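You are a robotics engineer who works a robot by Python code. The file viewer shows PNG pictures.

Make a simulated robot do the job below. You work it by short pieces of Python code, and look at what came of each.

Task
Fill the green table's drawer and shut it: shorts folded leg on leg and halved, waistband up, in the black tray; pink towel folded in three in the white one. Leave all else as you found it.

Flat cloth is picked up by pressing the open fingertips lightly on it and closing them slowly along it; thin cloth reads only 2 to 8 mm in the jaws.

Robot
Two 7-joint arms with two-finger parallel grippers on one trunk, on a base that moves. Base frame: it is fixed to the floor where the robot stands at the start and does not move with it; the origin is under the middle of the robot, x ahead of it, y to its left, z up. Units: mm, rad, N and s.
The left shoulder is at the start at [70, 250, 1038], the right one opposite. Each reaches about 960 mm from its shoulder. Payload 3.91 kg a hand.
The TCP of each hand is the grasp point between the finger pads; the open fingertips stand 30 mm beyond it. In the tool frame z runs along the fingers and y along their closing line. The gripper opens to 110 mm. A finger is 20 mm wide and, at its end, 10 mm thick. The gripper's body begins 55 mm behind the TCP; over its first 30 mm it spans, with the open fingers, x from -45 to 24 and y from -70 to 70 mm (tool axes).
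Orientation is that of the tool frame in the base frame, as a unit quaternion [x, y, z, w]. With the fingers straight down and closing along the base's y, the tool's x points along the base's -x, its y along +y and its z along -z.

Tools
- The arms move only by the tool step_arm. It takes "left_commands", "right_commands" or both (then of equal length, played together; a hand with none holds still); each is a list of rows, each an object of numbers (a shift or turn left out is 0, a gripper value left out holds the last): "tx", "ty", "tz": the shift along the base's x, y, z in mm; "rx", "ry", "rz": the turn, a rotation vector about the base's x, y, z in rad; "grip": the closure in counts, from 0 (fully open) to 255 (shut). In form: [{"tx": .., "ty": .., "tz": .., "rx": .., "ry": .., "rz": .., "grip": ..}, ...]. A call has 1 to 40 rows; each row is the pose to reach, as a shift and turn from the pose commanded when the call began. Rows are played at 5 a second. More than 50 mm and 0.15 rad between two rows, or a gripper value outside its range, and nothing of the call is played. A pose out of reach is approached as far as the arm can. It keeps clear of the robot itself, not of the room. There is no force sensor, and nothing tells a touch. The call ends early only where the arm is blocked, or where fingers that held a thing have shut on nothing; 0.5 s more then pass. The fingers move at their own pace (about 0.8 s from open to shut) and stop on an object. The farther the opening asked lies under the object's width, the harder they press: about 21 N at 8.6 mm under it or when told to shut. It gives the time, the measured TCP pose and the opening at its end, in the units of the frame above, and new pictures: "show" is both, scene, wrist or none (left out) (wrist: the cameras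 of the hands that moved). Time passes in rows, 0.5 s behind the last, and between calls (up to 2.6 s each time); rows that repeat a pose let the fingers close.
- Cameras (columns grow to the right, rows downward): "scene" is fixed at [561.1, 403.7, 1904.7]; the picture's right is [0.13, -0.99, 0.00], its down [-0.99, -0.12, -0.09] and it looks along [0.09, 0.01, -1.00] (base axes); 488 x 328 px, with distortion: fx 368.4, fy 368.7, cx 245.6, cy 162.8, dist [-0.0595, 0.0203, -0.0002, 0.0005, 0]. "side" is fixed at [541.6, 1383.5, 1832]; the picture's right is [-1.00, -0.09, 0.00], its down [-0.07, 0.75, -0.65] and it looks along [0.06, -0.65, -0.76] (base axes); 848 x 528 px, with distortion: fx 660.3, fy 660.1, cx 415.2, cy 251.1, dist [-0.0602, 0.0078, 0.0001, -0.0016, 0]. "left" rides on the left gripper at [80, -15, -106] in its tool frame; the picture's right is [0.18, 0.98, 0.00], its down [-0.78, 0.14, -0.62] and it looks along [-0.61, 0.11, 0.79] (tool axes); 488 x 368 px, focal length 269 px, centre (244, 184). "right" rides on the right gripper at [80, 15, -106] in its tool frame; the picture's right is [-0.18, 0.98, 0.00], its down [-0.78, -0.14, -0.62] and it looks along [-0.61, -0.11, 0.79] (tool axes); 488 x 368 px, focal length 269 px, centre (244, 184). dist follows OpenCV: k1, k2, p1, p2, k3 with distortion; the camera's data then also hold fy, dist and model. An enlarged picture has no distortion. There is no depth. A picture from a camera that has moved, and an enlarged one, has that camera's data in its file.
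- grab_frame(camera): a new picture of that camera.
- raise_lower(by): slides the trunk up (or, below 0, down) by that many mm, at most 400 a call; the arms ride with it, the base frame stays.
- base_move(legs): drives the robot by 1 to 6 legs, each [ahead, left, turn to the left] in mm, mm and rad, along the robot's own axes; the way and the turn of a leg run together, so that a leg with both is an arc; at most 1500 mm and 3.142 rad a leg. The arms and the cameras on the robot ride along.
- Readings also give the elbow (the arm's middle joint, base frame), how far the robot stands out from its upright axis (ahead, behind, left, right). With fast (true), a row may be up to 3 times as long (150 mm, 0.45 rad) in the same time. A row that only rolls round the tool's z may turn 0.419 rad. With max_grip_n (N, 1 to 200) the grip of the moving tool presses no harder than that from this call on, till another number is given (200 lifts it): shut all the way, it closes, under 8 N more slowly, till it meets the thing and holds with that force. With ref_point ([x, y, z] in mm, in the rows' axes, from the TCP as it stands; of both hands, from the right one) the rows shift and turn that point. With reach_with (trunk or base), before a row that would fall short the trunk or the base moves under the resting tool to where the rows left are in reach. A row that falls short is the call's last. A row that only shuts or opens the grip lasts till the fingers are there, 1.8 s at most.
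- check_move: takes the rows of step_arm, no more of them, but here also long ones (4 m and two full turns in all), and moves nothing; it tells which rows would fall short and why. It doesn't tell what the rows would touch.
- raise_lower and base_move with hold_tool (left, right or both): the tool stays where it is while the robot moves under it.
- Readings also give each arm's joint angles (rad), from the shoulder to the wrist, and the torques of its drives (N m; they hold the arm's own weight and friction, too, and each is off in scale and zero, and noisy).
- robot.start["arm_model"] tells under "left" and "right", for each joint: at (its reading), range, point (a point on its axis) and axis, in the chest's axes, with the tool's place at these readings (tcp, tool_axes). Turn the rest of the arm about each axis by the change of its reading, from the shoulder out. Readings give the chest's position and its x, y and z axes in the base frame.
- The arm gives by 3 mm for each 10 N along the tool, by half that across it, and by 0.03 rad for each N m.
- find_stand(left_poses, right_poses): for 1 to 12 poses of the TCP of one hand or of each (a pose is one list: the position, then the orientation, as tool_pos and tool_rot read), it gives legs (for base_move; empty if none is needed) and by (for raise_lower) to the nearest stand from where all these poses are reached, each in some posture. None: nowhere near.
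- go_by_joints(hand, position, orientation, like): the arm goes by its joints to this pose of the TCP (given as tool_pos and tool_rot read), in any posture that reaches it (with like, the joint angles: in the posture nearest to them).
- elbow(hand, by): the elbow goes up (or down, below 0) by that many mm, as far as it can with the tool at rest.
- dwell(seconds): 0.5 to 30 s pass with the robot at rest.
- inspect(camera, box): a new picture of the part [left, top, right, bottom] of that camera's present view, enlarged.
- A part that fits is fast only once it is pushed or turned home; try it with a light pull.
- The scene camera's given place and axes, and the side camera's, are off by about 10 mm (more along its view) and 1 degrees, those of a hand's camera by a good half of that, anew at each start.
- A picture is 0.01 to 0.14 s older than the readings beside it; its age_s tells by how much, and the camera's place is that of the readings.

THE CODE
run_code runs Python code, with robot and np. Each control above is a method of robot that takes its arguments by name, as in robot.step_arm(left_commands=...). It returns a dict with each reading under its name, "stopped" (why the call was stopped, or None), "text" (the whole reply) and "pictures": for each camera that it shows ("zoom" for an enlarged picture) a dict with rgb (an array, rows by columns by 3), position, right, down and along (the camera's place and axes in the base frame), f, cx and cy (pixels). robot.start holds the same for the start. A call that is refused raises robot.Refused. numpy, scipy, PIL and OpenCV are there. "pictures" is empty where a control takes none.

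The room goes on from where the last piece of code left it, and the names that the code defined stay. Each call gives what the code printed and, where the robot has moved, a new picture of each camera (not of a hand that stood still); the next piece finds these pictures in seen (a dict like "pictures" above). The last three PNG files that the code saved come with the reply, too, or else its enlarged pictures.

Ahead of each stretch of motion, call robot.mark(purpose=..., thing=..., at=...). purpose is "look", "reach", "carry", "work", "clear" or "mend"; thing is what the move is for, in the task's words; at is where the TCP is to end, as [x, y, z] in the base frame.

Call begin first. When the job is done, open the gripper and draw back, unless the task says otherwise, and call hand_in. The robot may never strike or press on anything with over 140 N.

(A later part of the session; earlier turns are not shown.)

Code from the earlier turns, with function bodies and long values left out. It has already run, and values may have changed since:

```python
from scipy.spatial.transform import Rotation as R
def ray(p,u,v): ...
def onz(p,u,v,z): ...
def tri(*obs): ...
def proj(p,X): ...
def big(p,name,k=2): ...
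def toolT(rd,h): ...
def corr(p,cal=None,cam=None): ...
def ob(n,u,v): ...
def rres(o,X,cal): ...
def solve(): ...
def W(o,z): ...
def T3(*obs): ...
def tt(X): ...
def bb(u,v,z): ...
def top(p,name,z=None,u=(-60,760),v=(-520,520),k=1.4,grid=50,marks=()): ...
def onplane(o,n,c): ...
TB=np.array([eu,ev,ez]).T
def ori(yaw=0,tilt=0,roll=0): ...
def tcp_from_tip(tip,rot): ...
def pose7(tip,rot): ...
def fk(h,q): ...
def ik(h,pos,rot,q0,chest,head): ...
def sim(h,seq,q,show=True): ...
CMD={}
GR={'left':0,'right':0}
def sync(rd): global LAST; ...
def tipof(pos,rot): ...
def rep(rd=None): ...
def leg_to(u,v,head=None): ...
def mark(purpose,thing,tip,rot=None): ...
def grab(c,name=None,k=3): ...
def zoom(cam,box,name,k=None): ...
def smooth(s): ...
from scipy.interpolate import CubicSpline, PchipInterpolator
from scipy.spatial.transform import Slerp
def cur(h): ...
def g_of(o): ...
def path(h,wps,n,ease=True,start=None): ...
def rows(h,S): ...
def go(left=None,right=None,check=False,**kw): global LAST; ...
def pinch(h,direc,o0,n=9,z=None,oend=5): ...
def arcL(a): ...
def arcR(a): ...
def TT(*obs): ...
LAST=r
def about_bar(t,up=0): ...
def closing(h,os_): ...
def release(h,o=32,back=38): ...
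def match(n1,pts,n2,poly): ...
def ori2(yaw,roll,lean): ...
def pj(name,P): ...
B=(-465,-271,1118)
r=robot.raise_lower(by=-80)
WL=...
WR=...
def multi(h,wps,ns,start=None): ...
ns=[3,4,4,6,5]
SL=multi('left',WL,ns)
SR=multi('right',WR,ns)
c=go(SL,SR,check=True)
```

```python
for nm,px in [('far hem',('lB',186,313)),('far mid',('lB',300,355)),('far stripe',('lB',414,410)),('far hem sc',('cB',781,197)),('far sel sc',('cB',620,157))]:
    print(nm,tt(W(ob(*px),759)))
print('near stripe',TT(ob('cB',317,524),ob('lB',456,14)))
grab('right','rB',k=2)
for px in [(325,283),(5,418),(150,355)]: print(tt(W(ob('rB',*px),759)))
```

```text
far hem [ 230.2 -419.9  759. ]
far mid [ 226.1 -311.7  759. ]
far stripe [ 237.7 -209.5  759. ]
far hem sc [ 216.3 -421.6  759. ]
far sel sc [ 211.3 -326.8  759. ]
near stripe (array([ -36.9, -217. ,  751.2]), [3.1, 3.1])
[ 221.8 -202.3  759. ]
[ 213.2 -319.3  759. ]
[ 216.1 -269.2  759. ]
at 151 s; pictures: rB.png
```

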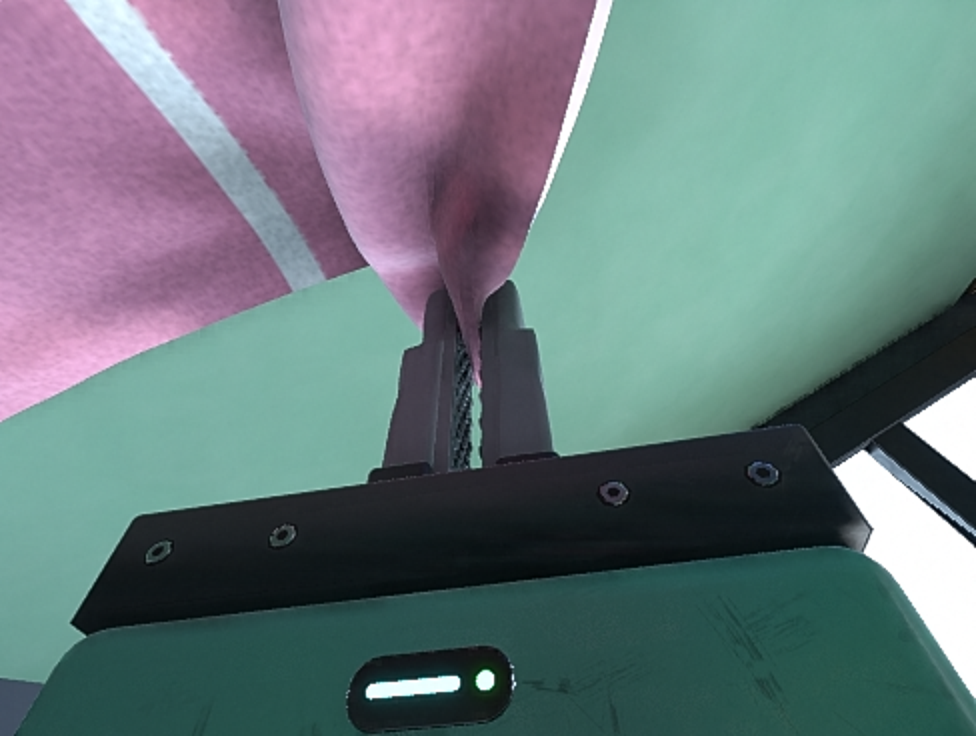

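```python
mark('carry','pink towel',(236,-112,805),ori2(0,0,16))
WL=[((15,-98,888),ori2(0,-20,8)),((20,-58,868),ori2(0,-22,8))]
WR=[((232,-142,820),ori2(0,12,16)),((236,-108,803),ori2(0,0,16))]
ns=[4,4]
SL=multi('left',WL,ns); SR=multi('right',WR,ns)
print([round(float(np.linalg.norm(a[0]-b[0]))) for a,b in zip(SL,SR)])
c=go(SL,SR,check=True)
if 'every row' in c['text']:
    go(SL,SR)
    top(grab('scene'),'top',u=(-120,330),v=(-480,120),k=1.5)
    zoom('side',[380,90,560,230],'sB',k=1)
```

```text
[230, 231, 231, 232, 232, 231, 231, 231]
left n 8 max step 12.5 0.009
right n 8 max step 12.4 0.057
every row is in reach
t 153.2 stopped None base [-465.4 -270.6] -0.003 chest z 1118.0
  left tip [ 21.4 -57.5 866.4] err [ 1.4  0.5 -1.6] rot 0.003 open 2.9 q [1.405, 1.138, -1.522, 2.197, 1.518, -1.124, 1.07] tau [20.88, 2.34, 13.14, 1.11, 0.13, 0.27, 0.14]
  right tip [ 237.4 -107.   801.3] err [ 1.4  1.  -1.7] rot 0.007 open 4.8 q [1.576, -0.215, -1.929, 0.911, -1.613, 1.176, -1.962] tau [26.03, 0.35, 6.12, -2.39, -0.32, 0.12, -0.04]
sB (527, 848, 3) 2462.4 217.4 605.4
at 153 s; pictures: scene, right, left, side, top.png, sB.png
```

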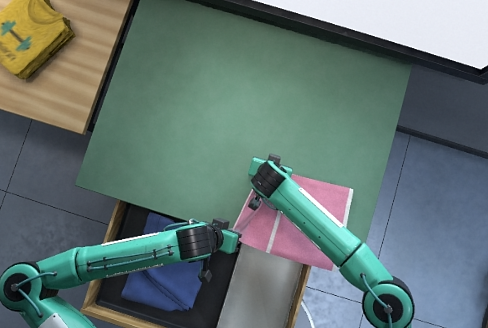

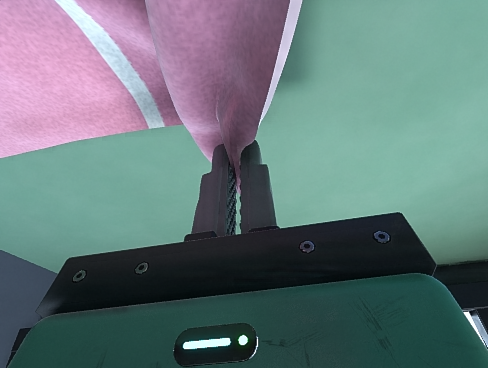

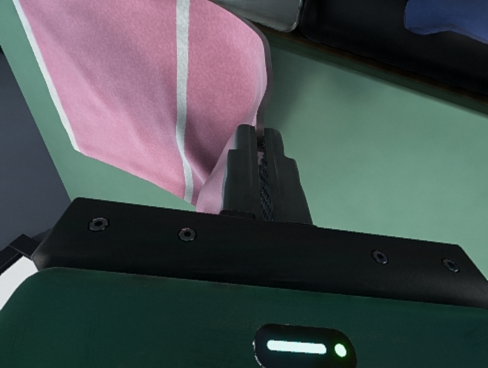

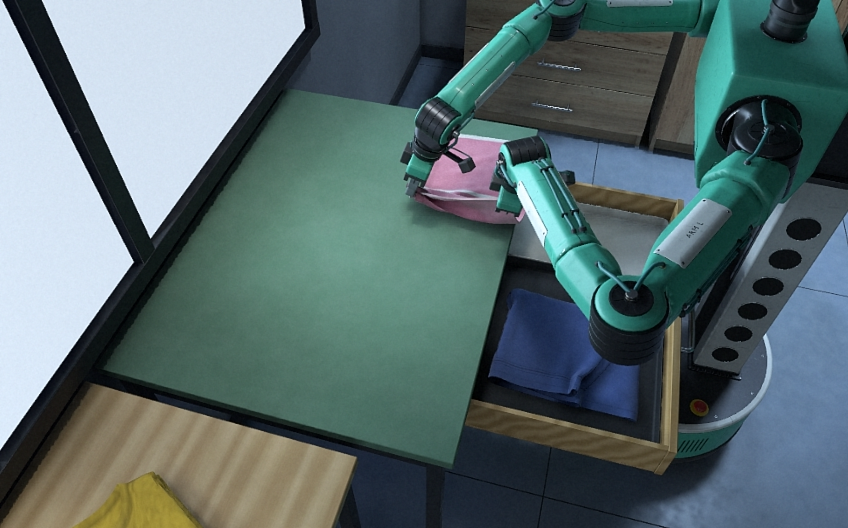

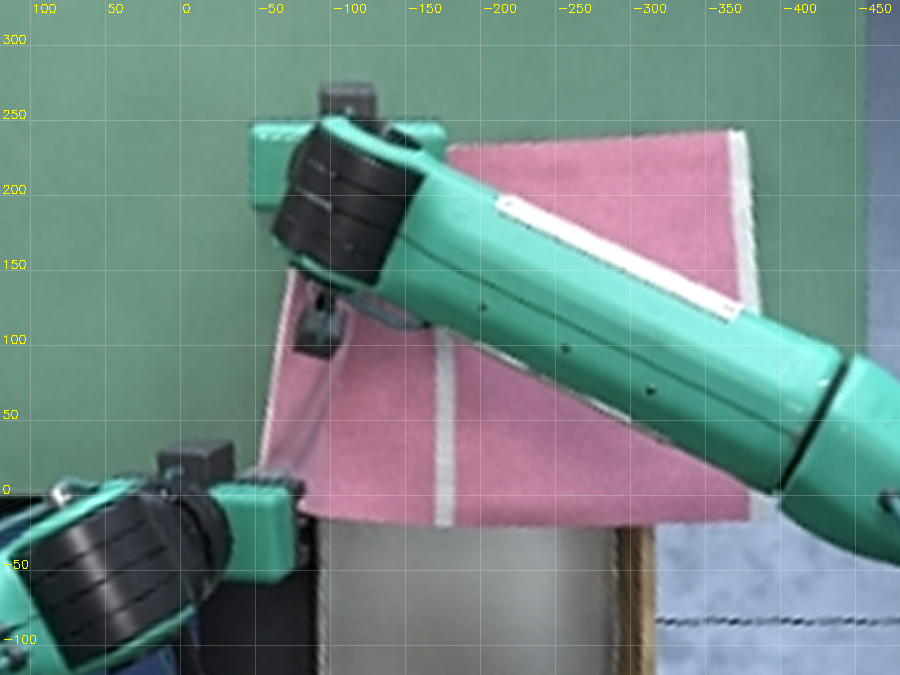

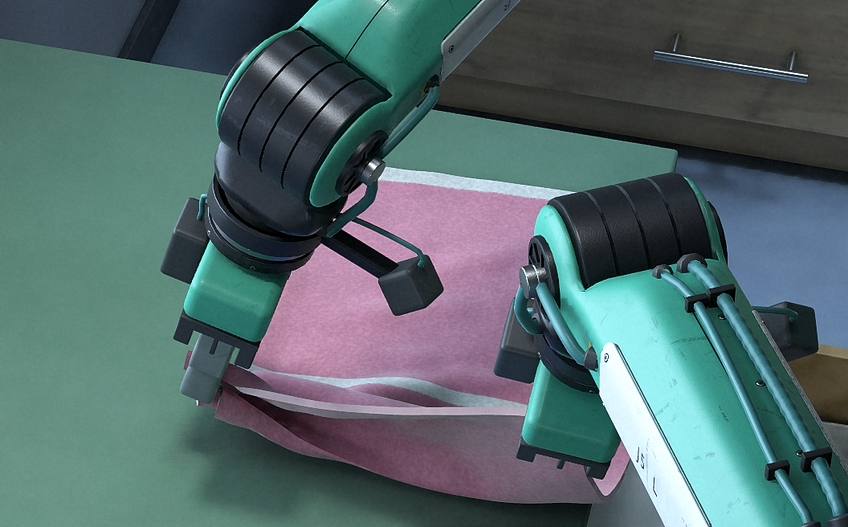

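```python
mark('clear','pink towel',(250,-115,865),ori2(0,5,16))
t,rr=cur('right')
SR=[(t+[0,2,-2],rr,g_of(22)),(t+[0,4,-2],rr,g_of(40)),(t+[3,4,8],rr,g_of(40)),(t+[7,2,28],ori2(0,2,16),g_of(40)),(t+[11,-3,48],ori2(0,4,16),g_of(40)),(np.array([250,-115,865.]),ori2(0,5,16),g_of(40))]
tl,rl=cur('left')
SL=[(tl,rl,255)]*2+path('left',[((8,-28,825),ori2(0,-25,8))],4)
c=go(SL,SR,check=True)
if 'every row' in c['text']:
    go(SL,SR)
    top(grab('scene'),'top',u=(-120,330),v=(-480,120),k=1.5)
    zoom('side',[360,130,540,260],'sB',k=1)
```

```text
left n 6 max step 16.4 0.016
right n 6 max step 21.2 0.035
every row is in reach
t 155.1 stopped None base [-465.4 -270.6] -0.003 chest z 1118.0
  left tip [  9.4 -27.4 823.6] err [ 1.4  0.6 -1.4] rot 0.006 open 2.9 q [1.302, 1.236, -1.548, 2.183, 1.513, -1.002, 0.937] tau [18.79, 4.99, 12.65, 2.02, 0.27, 0.23, 0.07]
  right tip [ 251.  -114.3  863.7] err [ 1.   0.7 -1.3] rot 0.01 open 39.9 q [1.649, -0.14, -1.847, 0.969, -1.562, 1.183, -1.991] tau [26.14, 0.32, 7.04, -2.32, -0.15, 0.18, -0.04]
sB (527, 848, 3) 2663.0 282.2 490.9
at 155 s; pictures: scene, right, left, side, top.png, sB.png
```

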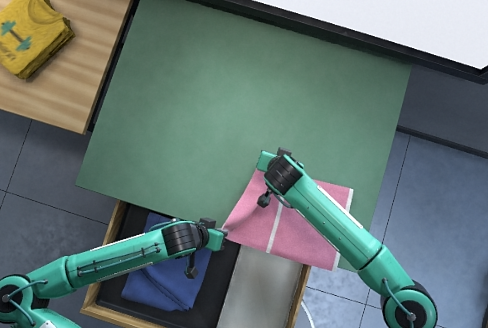

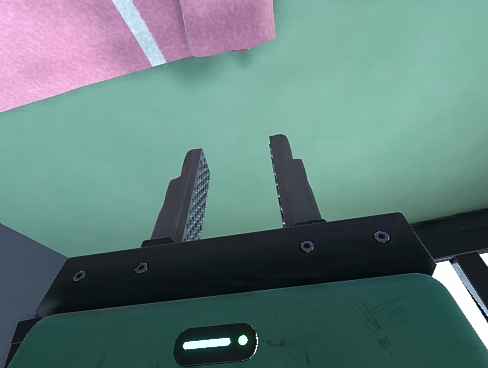

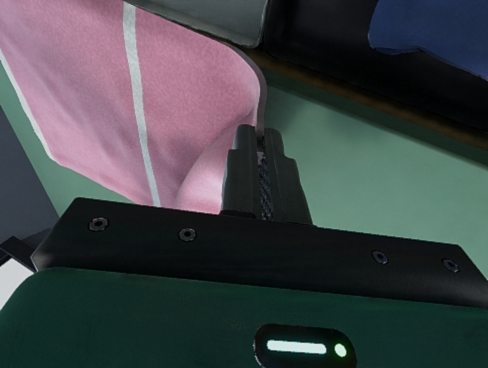

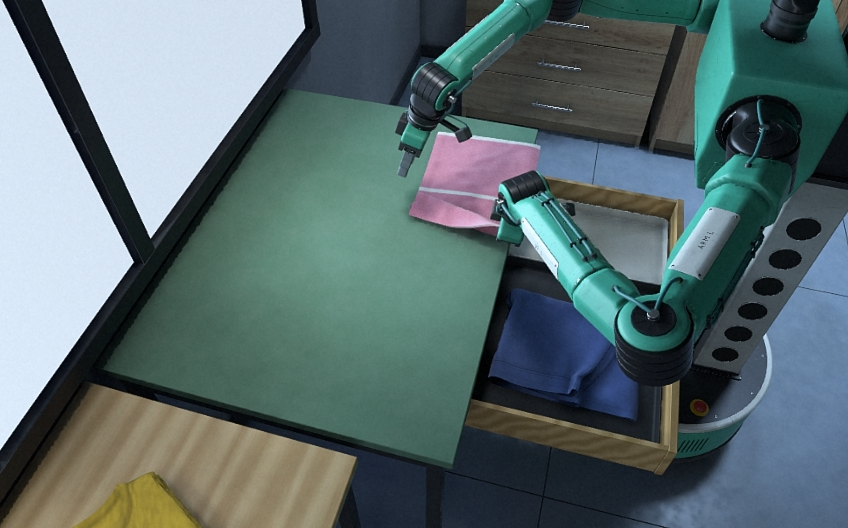

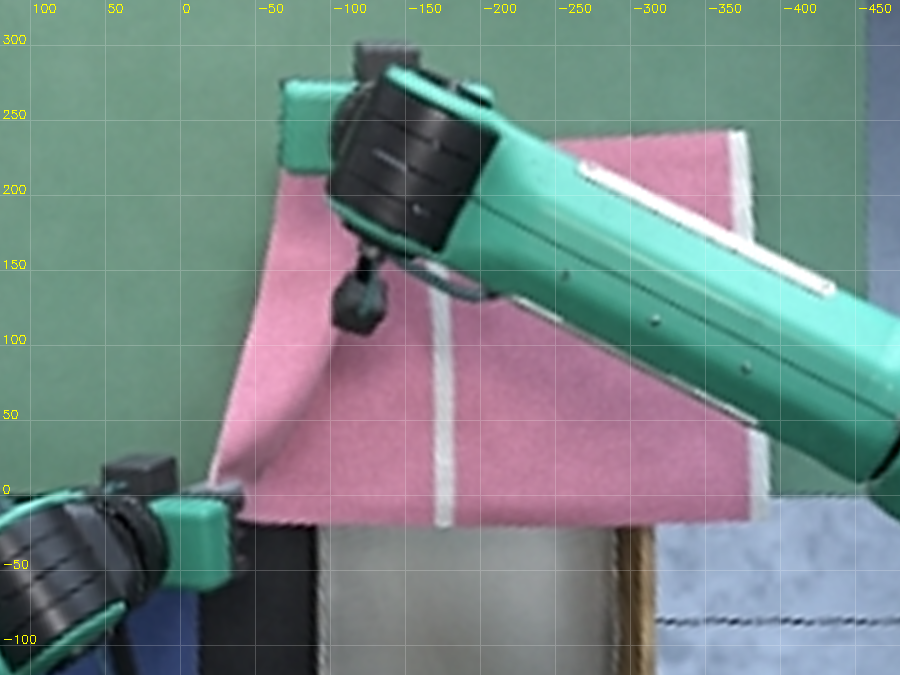

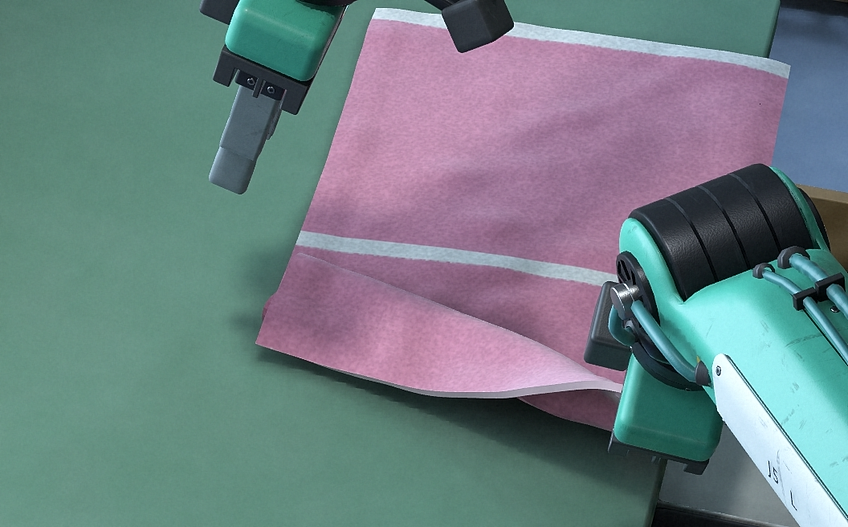

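```python
zoom('side',[395,175,465,235],'sC',k=1)
zoom('right',[140,0,300,110],'rC',k=2)
```

```text
sC (527, 848, 3) 5781.6 294.1 667.6
rC (368, 488, 3) 821.1 317.2 561.2
at 155 s; pictures: sC.png, rC.png
```

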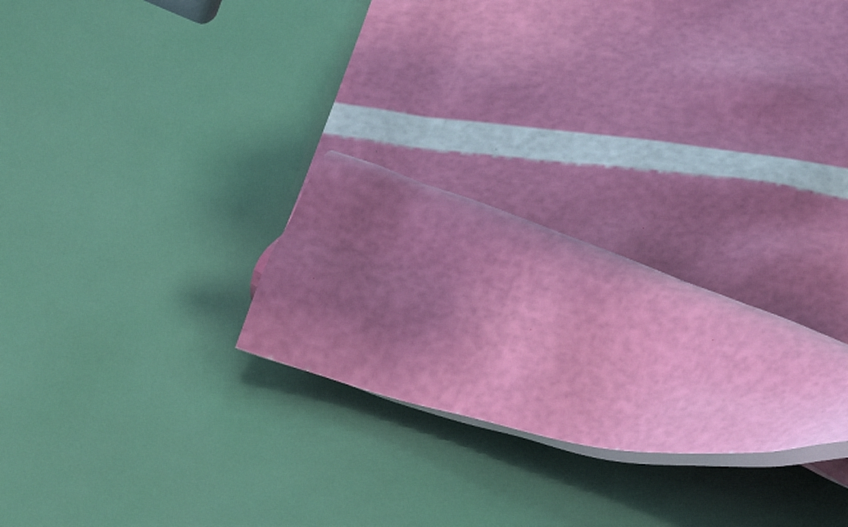

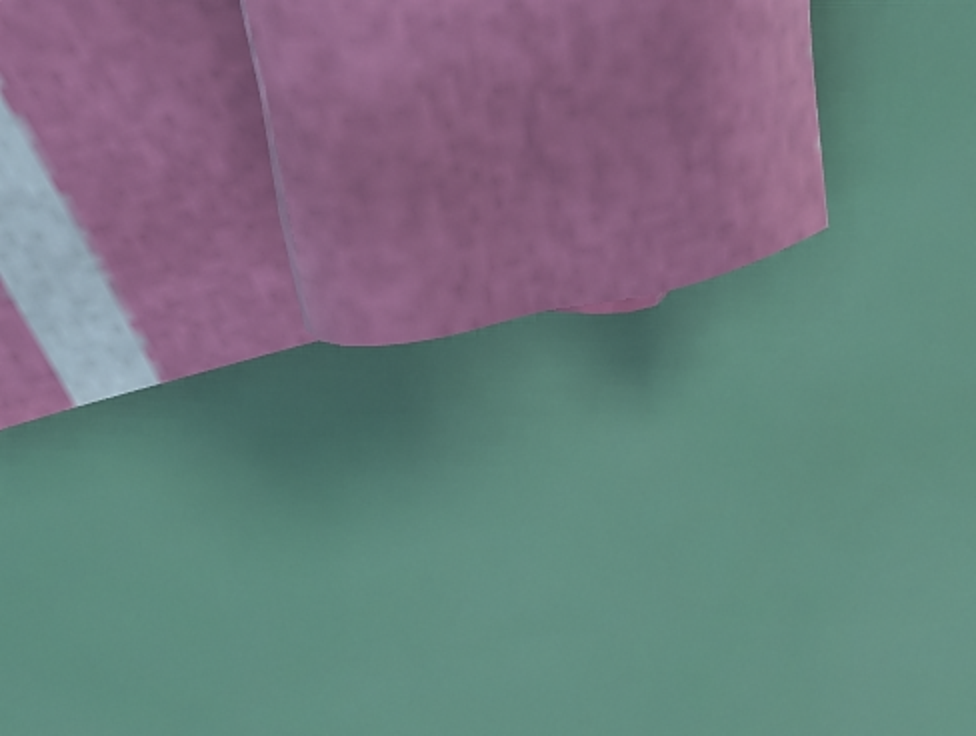

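```python
print('corner',TT(ob('sC',236,347),ob('rC',828,226)))
print('back fold',TT(ob('sC',326,153),ob('rC',316,340)))
print('front fold',TT(ob('sC',252,290),ob('rC',662,300)))
print('stripe',TT(ob('sC',323,132),ob('rC',160,383)),TT(ob('sC',334,102),ob('rC',75,406)))
print('hem far',tt(W(ob('sB',375,8),759)),'hem near',tt(W(ob('sB',791,66),755)))
```

```text
corner (array([231.9, -69. , 768.6]), [0.3, 0.3])
back fold (array([ 225.8, -133.6,  778.1]), [0.0, 0.0])
front fold (array([234.9, -90.7, 768.2]), [1.5, 1.5])
stripe (array([ 233.6, -157.2,  762.1]), [0.4, 0.4]) (array([ 233.8, -169. ,  762.1]), [0.3, 0.3])
hem far [ 243.2 -379.   759. ] hem near [ -17.4 -397.   755. ]
at 155 s; pictures: none, as the robot has not moved
```

```python
mark('reach','pink towel',(216,-22,757),ori2(0,0,10))
keepL=CMD['left']
r=robot.base_move(legs=[leg_to(-465,-195)],hold_tool='left'); sync(r); rep(r)
print(cur('left')[0],cur('right')[0])
WR=[((222,-66,805),ori2(0,2,11),50),((216,-72,772),ori2(0,2,10),50),((216,-67,767),ori2(0,2,10),50),((216,-47,762),ori2(0,2,10),50),((215,-24,759),ori2(0,1,10),50)]
SR=multi('right',WR,[3,3,1,3,3])
c=go(None,SR,check=True)
if 'every row' in c['text']:
    go(None,SR)
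    zoom('side',[380,180,480,255],'sC',k=1)
    top(grab('scene'),'top',u=(-120,330),v=(-480,120),k=1.5)
```

```text
t 157.4 stopped None base [-464.3 -194.1] 0.003 chest z 1118.8
  left tip [  9.3 -27.9 824. ] err [0. 0. 0.] rot 0.0 open 2.9 q [1.312, 1.051, -1.566, 2.21, 1.379, -1.012, 1.185] tau [20.26, 4.58, 12.69, 1.81, 0.2, 0.5, 0.01]
  right tip [250.7 -36.6 863.8] err [0. 0. 0.] rot 0.0 open 39.9 q [1.648, -0.141, -1.848, 0.969, -1.564, 1.183, -1.99] tau [25.64, 0.15, 7.06, -2.84, -0.07, 0.13, -0.13]
[  9.3 -27.9 824. ] [250.7 -36.6 863.8]
right n 13 max step 28.3 0.032
every row is in reach
t 160.5 stopped None base [-464.3 -194.2] 0.003 chest z 1118.8
  left tip [  8.7 -27.8 823.9] err [-0.6  0.1 -0.1] rot 0.0 open 2.9 q [1.312, 1.051, -1.566, 2.206, 1.381, -1.012, 1.183] tau [20.95, 3.43, 12.83, 1.98, 0.18, 0.39, 0.11]
  right tip [215.6 -25.6 765. ] err [ 0.6 -1.6  6. ] rot 0.019 open 50.6 q [1.501, -0.236, -1.911, 0.852, -1.576, 1.203, -2.007] tau [17.09, -3.16, 4.06, -0.35, 0.81, -0.63, 0.06]
sC (527, 848, 3) 4630.7 319.7 499.5
at 160 s; pictures: scene, right, side, sC.png, top.png
```

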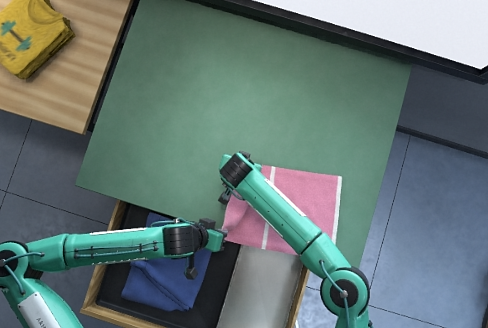

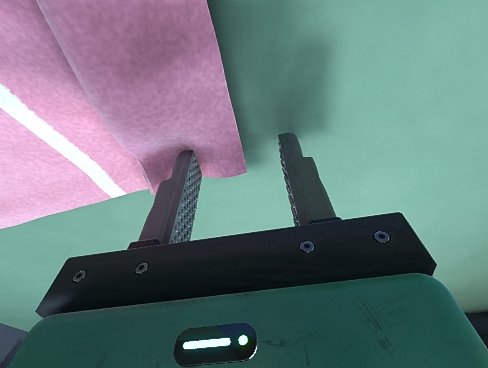

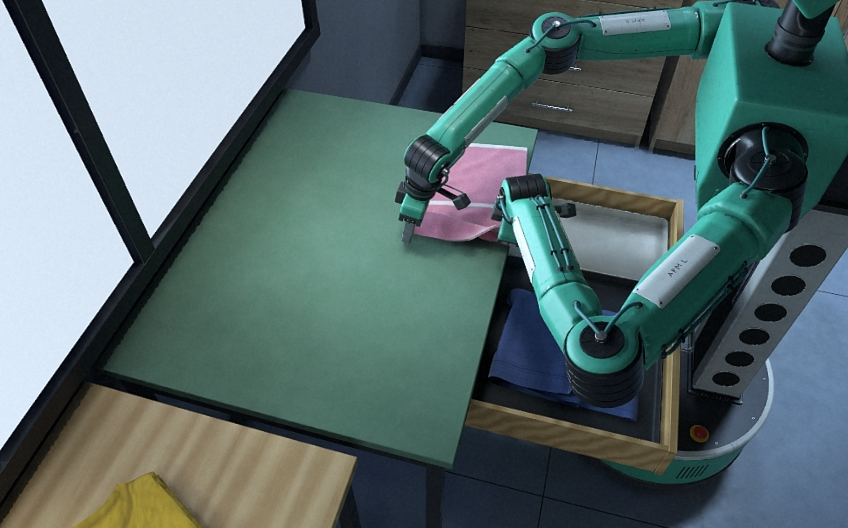

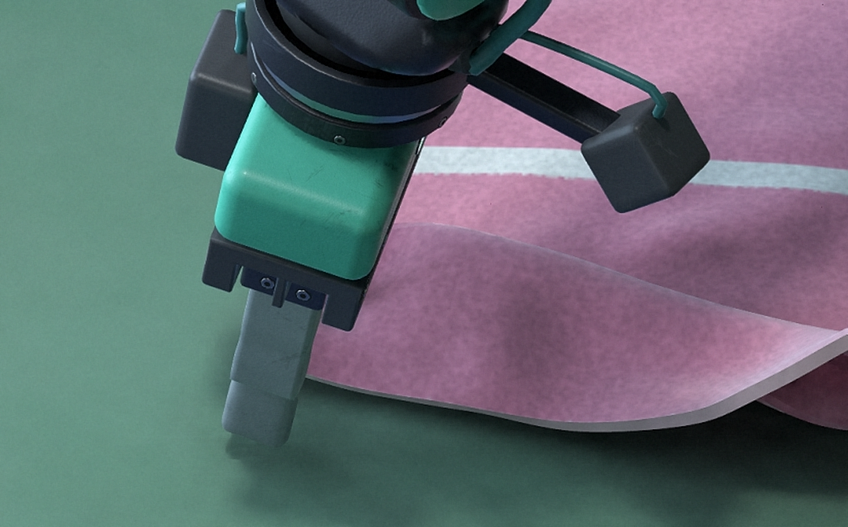

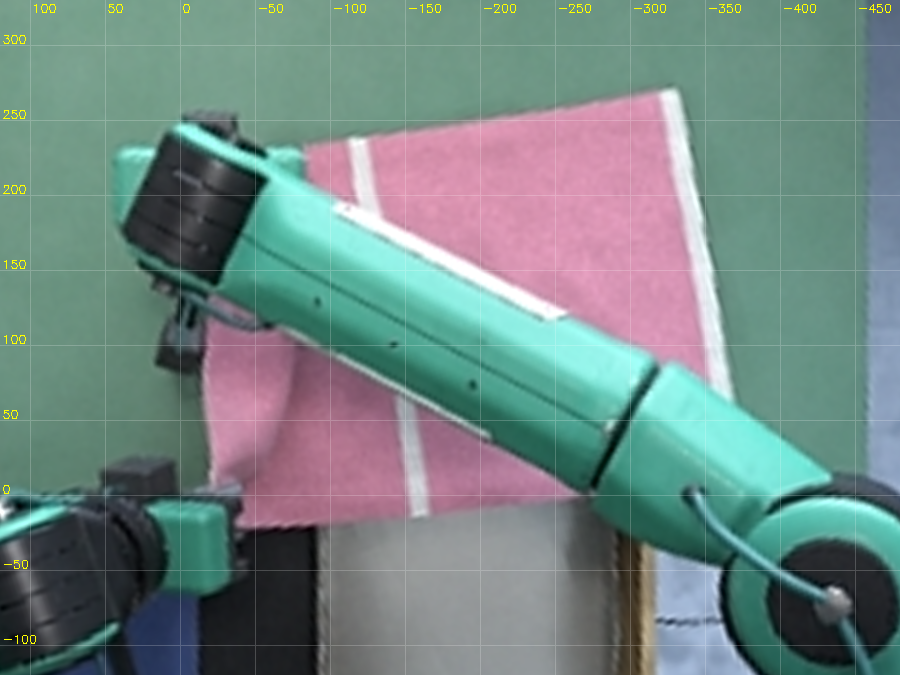

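```python
zoom('right',[130,90,330,240],'rC',k=2)
zoom('side',[385,205,445,255],'sC',k=1)
grab('left','lB',k=2)
```

```text
rC (368, 488, 3) 656.9 278.2 230.4
sC (527, 848, 3) 6950.1 425.7 486.0
at 160 s; pictures: rC.png, sC.png, lB.png
```

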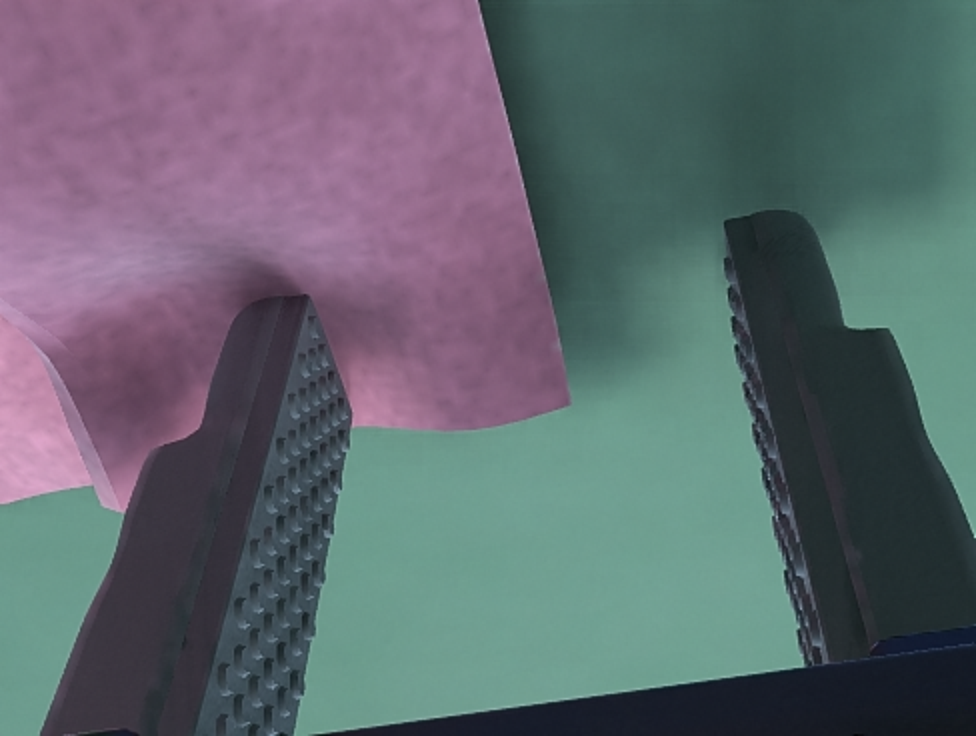

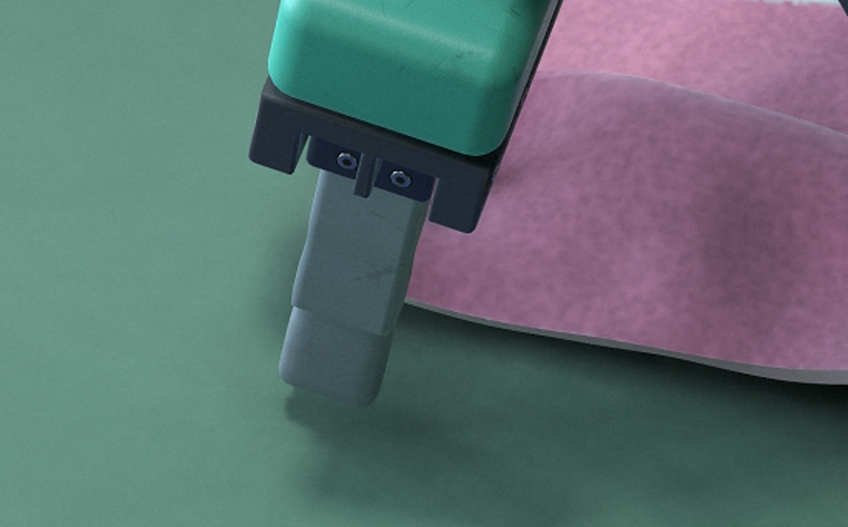

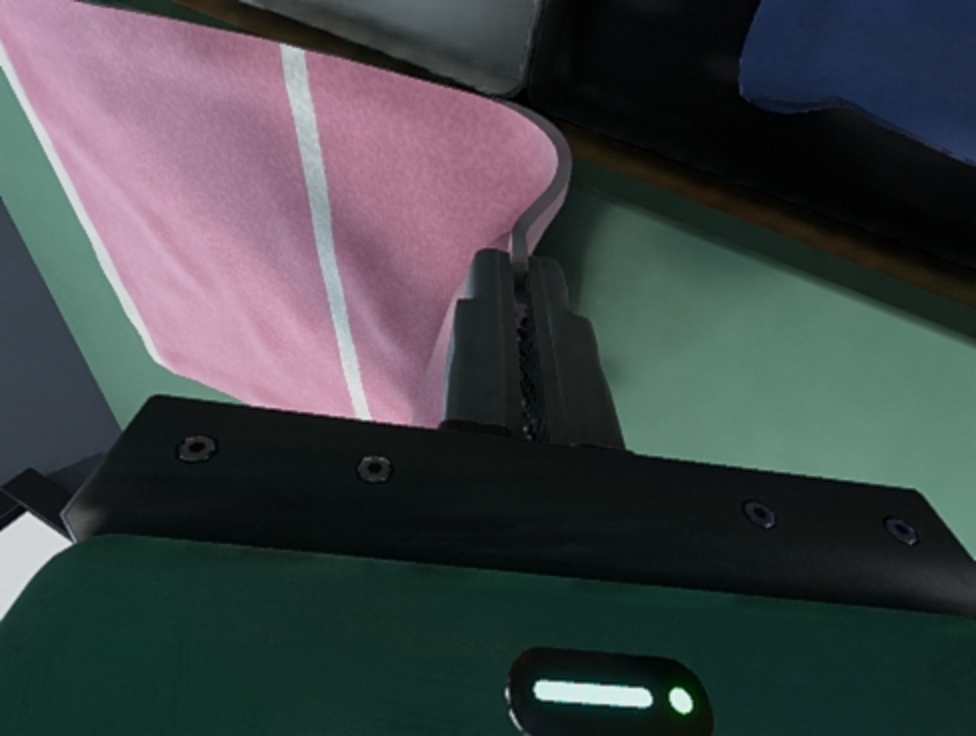

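```python
def edge_hit(o,e1,e2):
    p0,d1=ray(corr(e1[0]),e1[1],e1[2]); _,d2=ray(corr(e2[0]),e2[1],e2[2]); nn=np.cross(d1,d2); nn/=np.linalg.norm(nn)
    return tt(onplane(o,nn,p0@nn))
for px in [(408,298),(480,315),(600,335)]:
    print(edge_hit(ob('sC',*px),ob('rC',480,0),ob('rC',570,405)))
t=tipof(np.array(LAST['right_tool_pos']),R.from_quat(LAST['right_tool_rot'])); print(t)
rr=R.from_quat(LAST['right_tool_rot']); ax=(TB.T@rr.as_matrix())
for sx in (-10,10):
    for sy in (-25.3,25.3,35.3):
        P=t+ax[:,0]*sx+ax[:,1]*sy; print(sx,sy,P,pj('sC',P),pj('rC',P))
```

```text
[207.  -22.6 762.5]
[191.4 -22.3 762.2]
[165.4 -21.4 764.5]
[215.6 -25.6 765. ]
-10 -25.3 [225.4 -50.9 766.8] [360. 171.] [357. 421.]
-10 25.3 [225.5  -0.3 766.7] [292. 344.] [735. 360.]
-10 35.3 [225.5   9.7 766.7] [278. 379.] [813. 348.]
10 -25.3 [205.8 -50.8 763.2] [450. 201.] [312. 293.]
10 25.3 [205.8  -0.2 763.2] [384. 374.] [718. 224.]
10 35.3 [205.8   9.8 763.2] [370. 410.] [801. 209.]
at 160 s; pictures: none, as the robot has not moved
```

```python
for px in [(0,300),(50,360),(105,508)]: print('back fold',tt(W(ob('rC',*px),774)))
print('bulge',tt(W(ob('rC',470,431),767)),'corner',tt(W(ob('rC',570,405),762)))
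ro=ori2(0,0,10)
S=multi('right',[((215,-30,785),ro,54),((216,-64,786),ro,63),((216,-64,757),ro,63),((216,-40,757),ro,110),((216,-30,786),ro,90),((215,21,780),ro,44),((215,21,756),ro,44)],[2,2,3,8,2,3,2])
c=go(None,S,check=True)
sim('right',[((215,21,756),ori2(0,0,l),(-464,-194,1118)) for l in (10,14,18)],np.array(LAST['right_joint angles']))
```

```text
back fold [190.5 -81.4 774. ]
back fold [200.2 -80.3 774. ]
back fold [226.8 -85.7 774. ]
bulge [230.4 -36.6 767. ] corner [233.5 -23.2 762. ]
right n 22 max step 23.0 0.009
every row is in reach
r [215  21 756] [ 1.3 -0.4 -1.6  0.6 -1.9  1.3 -2.1] 4.2 [ -45. -278. 1029.]
r [215  21 756] [ 1.3 -0.4 -1.6  0.6 -2.   1.3 -2.1] 0.0 [ -43. -282. 1028.]
r [215  21 756] [ 1.3 -0.3 -1.6  0.7 -2.   1.3 -2. ] 0.0 [ -38. -294. 1027.]
at 160 s; pictures: scene, side
```

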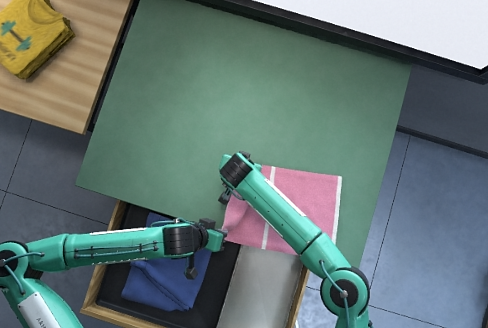

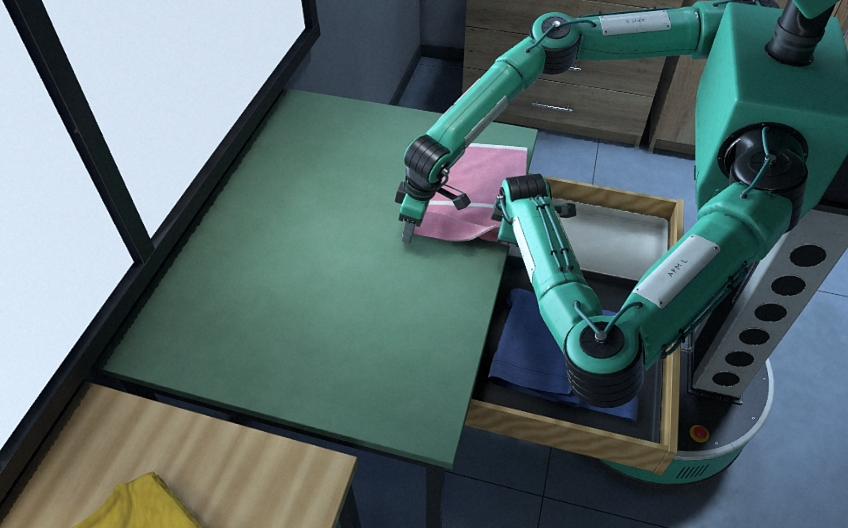

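```python
mark('mend','pink towel',(216,-38,757),ori2(0,0,10))
ro=ori2(0,0,10)
S=multi('right',[((215,-27,780),ro,52),((217,-52,790),ro,60),((217,-62.5,776),ro,60),((217,-62.5,757),ro,60)],[1,2,2,3])
n=8
S.append((np.array([217,-62.5+25/n*.8,757]),ro,g_of(60)))
for i in range(1,n+1):
    S.append((np.array([217,-62.5+min(25,25*(i+.8)/n),757]),ro,g_of(60+50*i/n)))
S.append(S[-1])
S+=multi('right',[((217,-36,772),ro,110),((216,-25,790),ro,100)],[1,1],start=S[-1])
c=go(None,S,check=True)
if 'every row' in c['text']:
    go(None,S)
    zoom('right',[60,0,400,255],'rC',k=2)
    zoom('side',[370,190,470,270],'sC',k=1)
    top(grab('scene'),'top',u=(-120,330),v=(-480,120),k=1.5)
```

```text
right n 20 max step 21.2 0.017
every row is in reach
t 165.0 stopped None base [-464.3 -194.2] 0.003 chest z 1118.8
  left tip [  9.3 -27.7 823.9] err [ 0.1  0.2 -0.1] rot 0.0 open 2.9 q [1.314, 1.051, -1.566, 2.21, 1.381, -1.012, 1.185] tau [20.32, 3.79, 12.48, 2.43, 0.17, 0.35, 0.09]
  right tip [216.  -24.2 789.7] err [ 0.   0.8 -0.3] rot 0.002 open 99.5 q [1.538, -0.225, -1.885, 0.881, -1.564, 1.236, -2.002] tau [24.95, -0.09, 6.45, -1.81, -0.16, 0.09, -0.05]
rC (368, 488, 3) 386.4 264.1 264.1
sC (527, 848, 3) 4340.9 392.1 402.4
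at 165 s; pictures: scene, right, side, rC.png, sC.png, top.png
```

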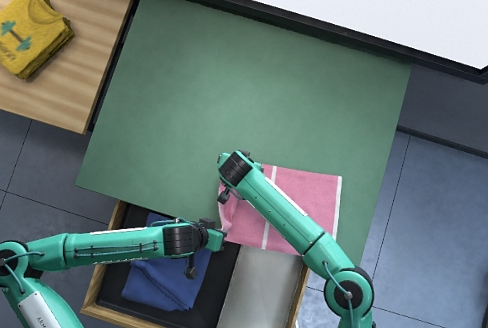

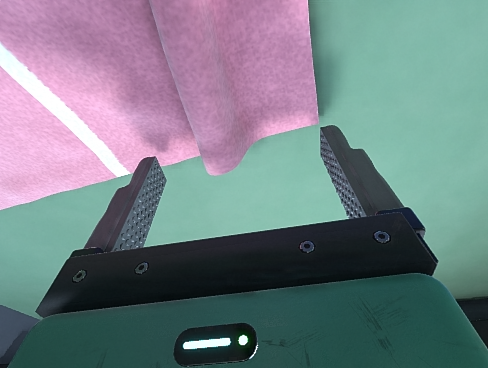

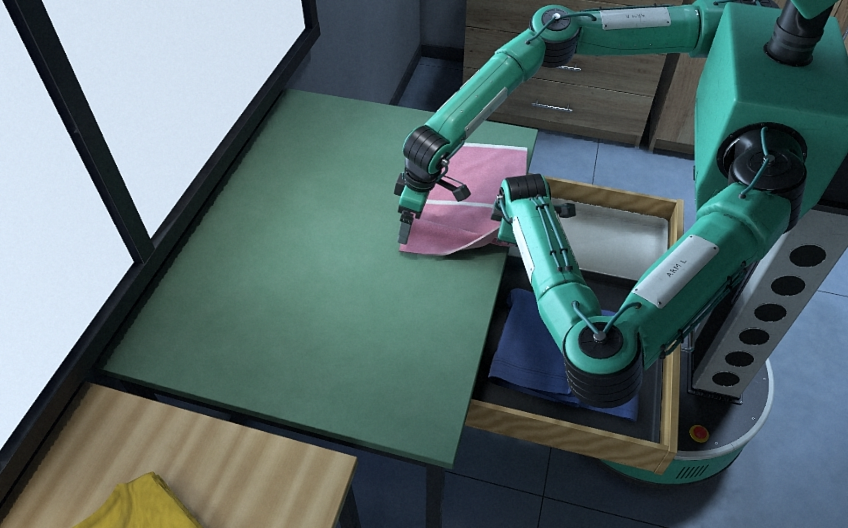

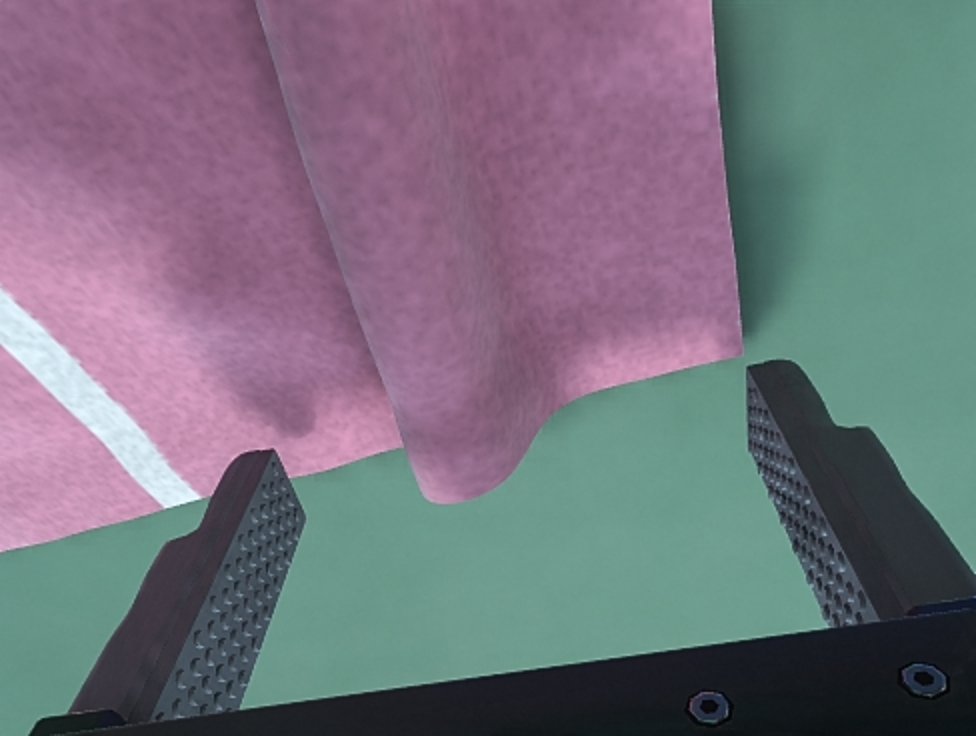

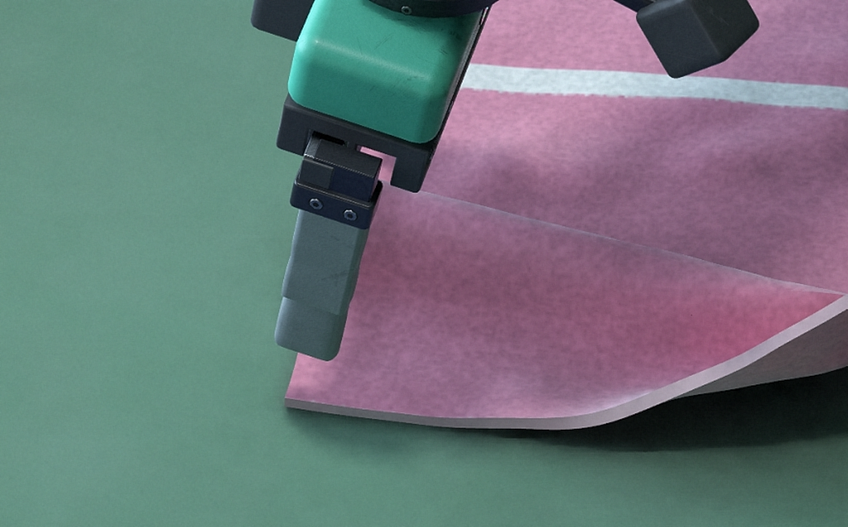

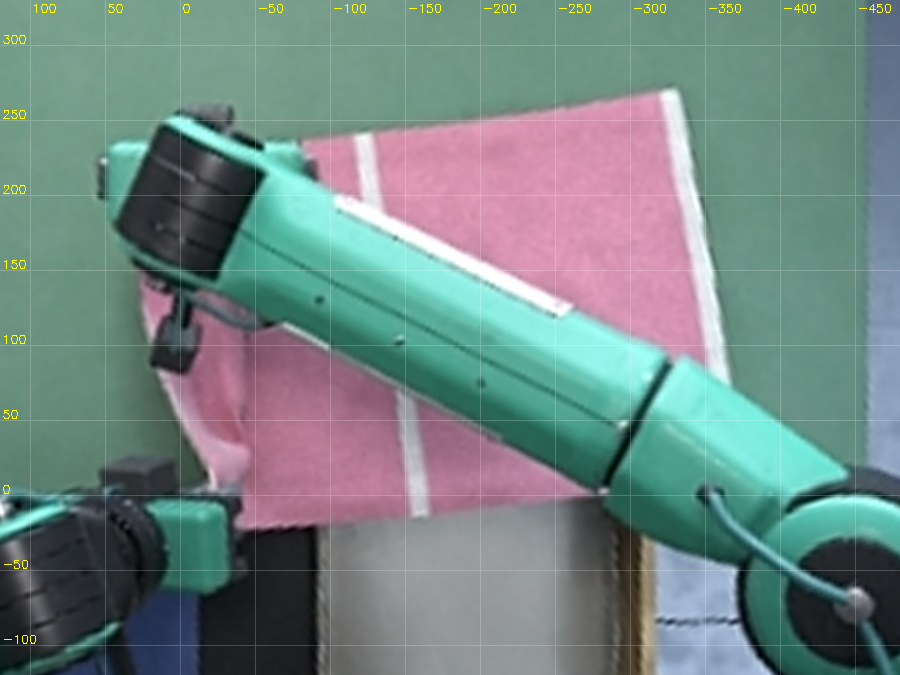

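```python
print('corner',TT(ob('sC',287,399),ob('rC',742,355)))
for px in [(360,407),(450,414)]:
    print(edge_hit(ob('sC',*px),ob('rC',742,355),ob('rC',712,0)))
print('selvedge',[tt(W(ob('rC',*px),760)) for px in [(560,405),(400,447),(200,497)]])
print('hump',tt(W(ob('rC',445,503),780)))
```

```text
corner (array([223.8,  31.4, 759.9]), [0.3, 0.3])
[199.5  29.1 760.4]
[169.9  26.1 762.7]
selvedge [array([229.7, -14. , 760. ]), array([234.6, -57.5, 760. ]), array([ 240.3, -116.8,  760. ])]
hump [237.9 -45.5 780. ]
at 165 s; pictures: none, as the robot has not moved
```

```python
ro=ori2(4,-1.5,13)
mark('reach','pink towel',(208,24.5,756),ro)
S=multi('right',[((212,5,790),ori2(2,0,12),62),((208,24.5,776),ro,40),((208,24.5,756),ro,40)],[2,2,3])
c=go(None,S,check=True)
if 'every row' in c['text']:
    go(None,S)
    zoom('right',[130,60,340,220],'rC',k=2)
```

```text
right n 7 max step 16.5 0.025
every row is in reach
t 166.7 stopped None base [-464.3 -194.2] 0.003 chest z 1119.2
  left tip [  8.3 -27.7 824.7] err [-1.   0.2  0.7] rot 0.003 open 2.9 q [1.312, 1.051, -1.566, 2.208, 1.379, -1.012, 1.185] tau [20.38, 2.91, 12.52, 1.6, 0.13, 0.49, 0.1]
  right tip [207.7  25.1 762.7] err [-0.3  0.6  6.7] rot 0.004 open 39.3 q [1.471, -0.374, -1.923, 0.707, -1.613, 1.201, -2.066] tau [15.31, -1.41, 2.13, -1.0, 0.5, 0.64, -0.07]
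rC (368, 488, 3) 619.2 264.7 285.2
at 167 s; pictures: scene, right, side, rC.png
```

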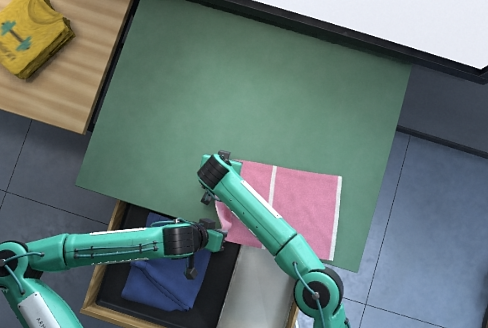

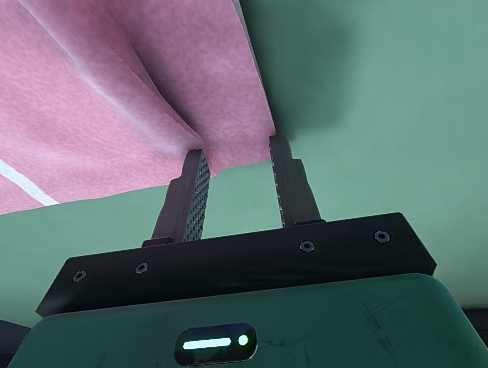

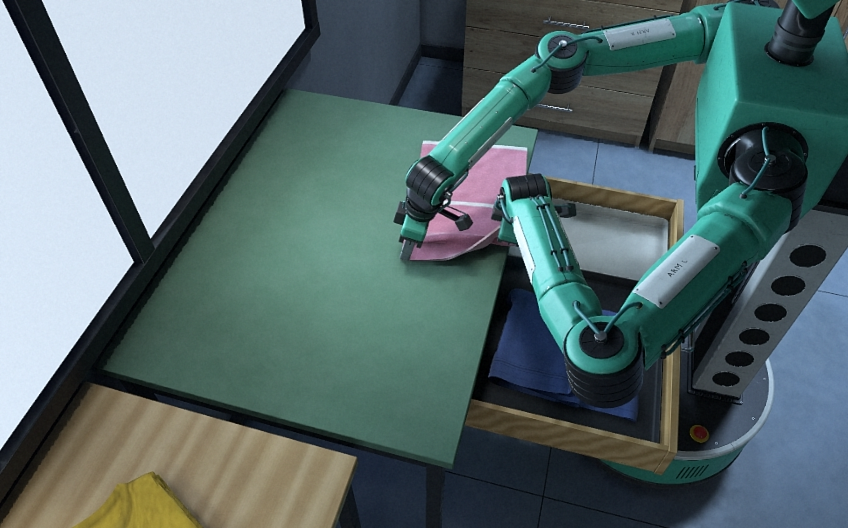

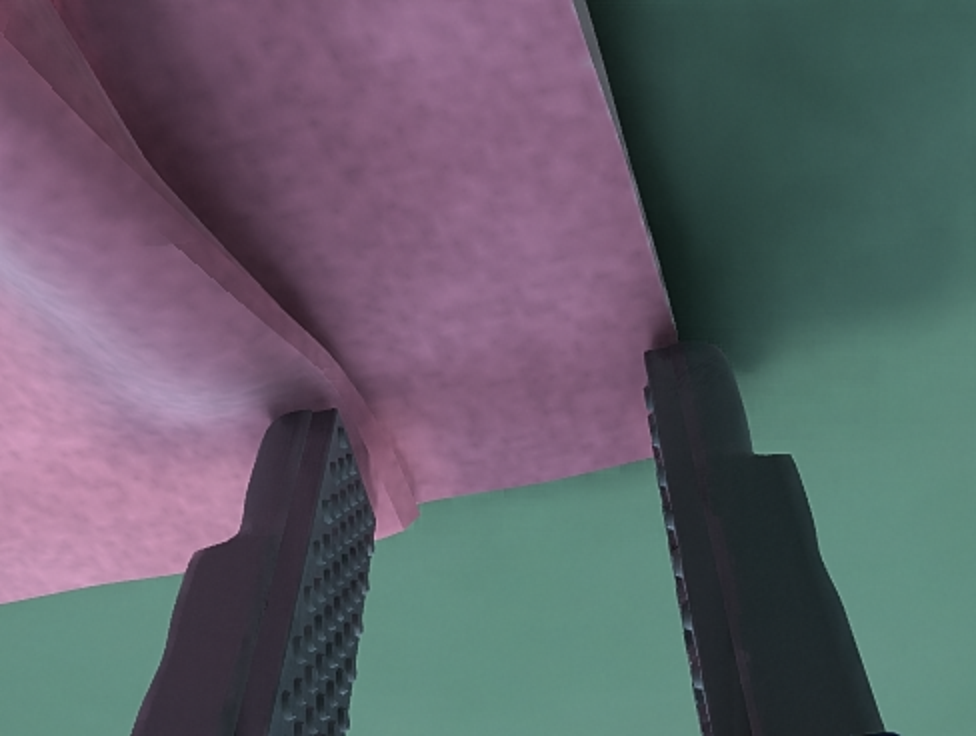

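```python
print('nose',[tt(W(ob('rC',*px),763)) for px in [(418,510),(380,425),(330,358),(240,262),(150,160)]])
print('edge',[tt(W(ob('rC',*px),760)) for px in [(677,340),(635,190),(575,0)]])
print('selv',[tt(W(ob('rC',*px),759.5)) for px in [(652,459),(420,503),(180,575),(0,603)]])
for l,rl_ in ((13,0),(16,0),(19,0),(16,3)):
    ro2=ori2(4,rl_,l)
    S=multi('right',[((208,28,778),ro2,36),((207,41,776),ro2,34),((207,41,758),ro2,34)],[2,2,3]); print(l,rl_); c=go(None,S,check=True)
```

```text
nose [array([218.8,  11.5, 763. ]), array([201.7,   9.7, 763. ]), array([189.6,   5.9, 763. ]), array([174.1,  -0.8, 763. ]), array([160.1,  -6.4, 763. ])]
edge [array([195. ,  48.9, 760. ]), array([172.5,  44.7, 760. ]), array([150.1,  39.8, 760. ])]
selv [array([216.7,  45.1, 759.5]), array([221.2,  11.3, 759.5]), array([232.4, -28.3, 759.5]), array([235.2, -58.4, 759.5])]
13 0
right n 7 max step 15.3 0.013
every row is in reach
16 0
right n 7 max step 15.1 0.029
every row is in reach
19 0
right n 7 max step 14.9 0.054
every row is in reach
16 3
right n 7 max step 15.1 0.047
every row is in reach
at 167 s; pictures: scene, side
```

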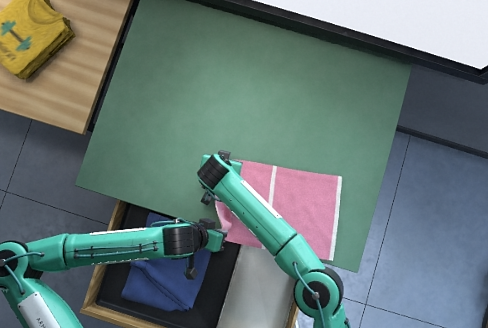

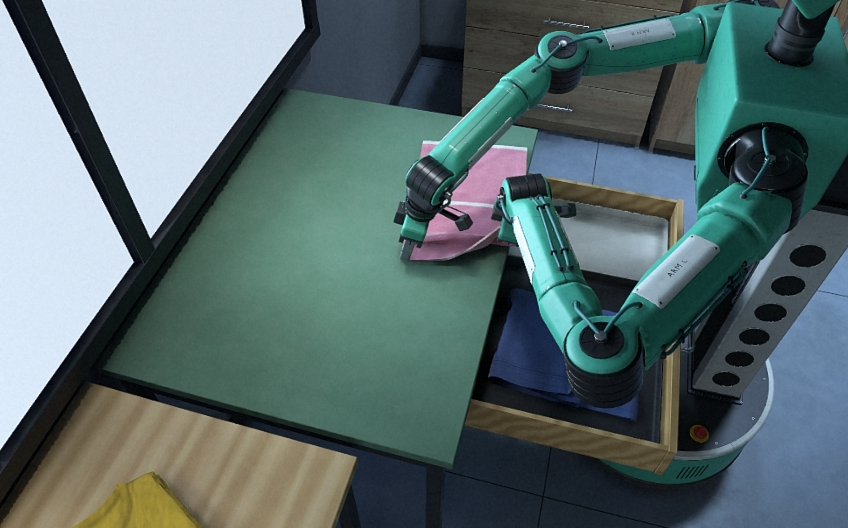

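```python
ro=ori2(8,-1.5,14)
mark('mend','pink towel',(203,43,757),ro)
S=multi('right',[((208,25,780),None,40),((206,32,798),ori2(6,-1.5,13.5),37),((203,43,786),ro,34)],[2,1,2])
c=go(None,S,check=True)
if 'every row' in c['text']:
    go(None,S)
    zoom('right',[130,20,340,180],'rC',k=2)
    zoom('side',[370,215,450,280],'sC',k=1)
```

```text
right n 5 max step 19.3 0.036
every row is in reach
t 168.3 stopped None base [-464.4 -194.2] 0.003 chest z 1118.6
  left tip [  9.1 -27.7 823.9] err [-0.2  0.2 -0.1] rot 0.002 open 2.9 q [1.314, 1.051, -1.566, 2.21, 1.379, -1.014, 1.187] tau [20.27, 3.79, 12.47, 2.11, 0.19, 0.44, 0.07]
  right tip [202.8  43.3 786.2] err [-0.2  0.3  0.2] rot 0.004 open 33.6 q [1.51, -0.389, -1.906, 0.731, -1.611, 1.208, -2.103] tau [24.1, -1.03, 5.52, -2.04, -0.16, 0.06, -0.05]
rC (368, 488, 3) 619.2 264.7 377.2
sC (527, 848, 3) 5344.0 465.9 292.4
at 168 s; pictures: scene, right, side, rC.png, sC.png
```

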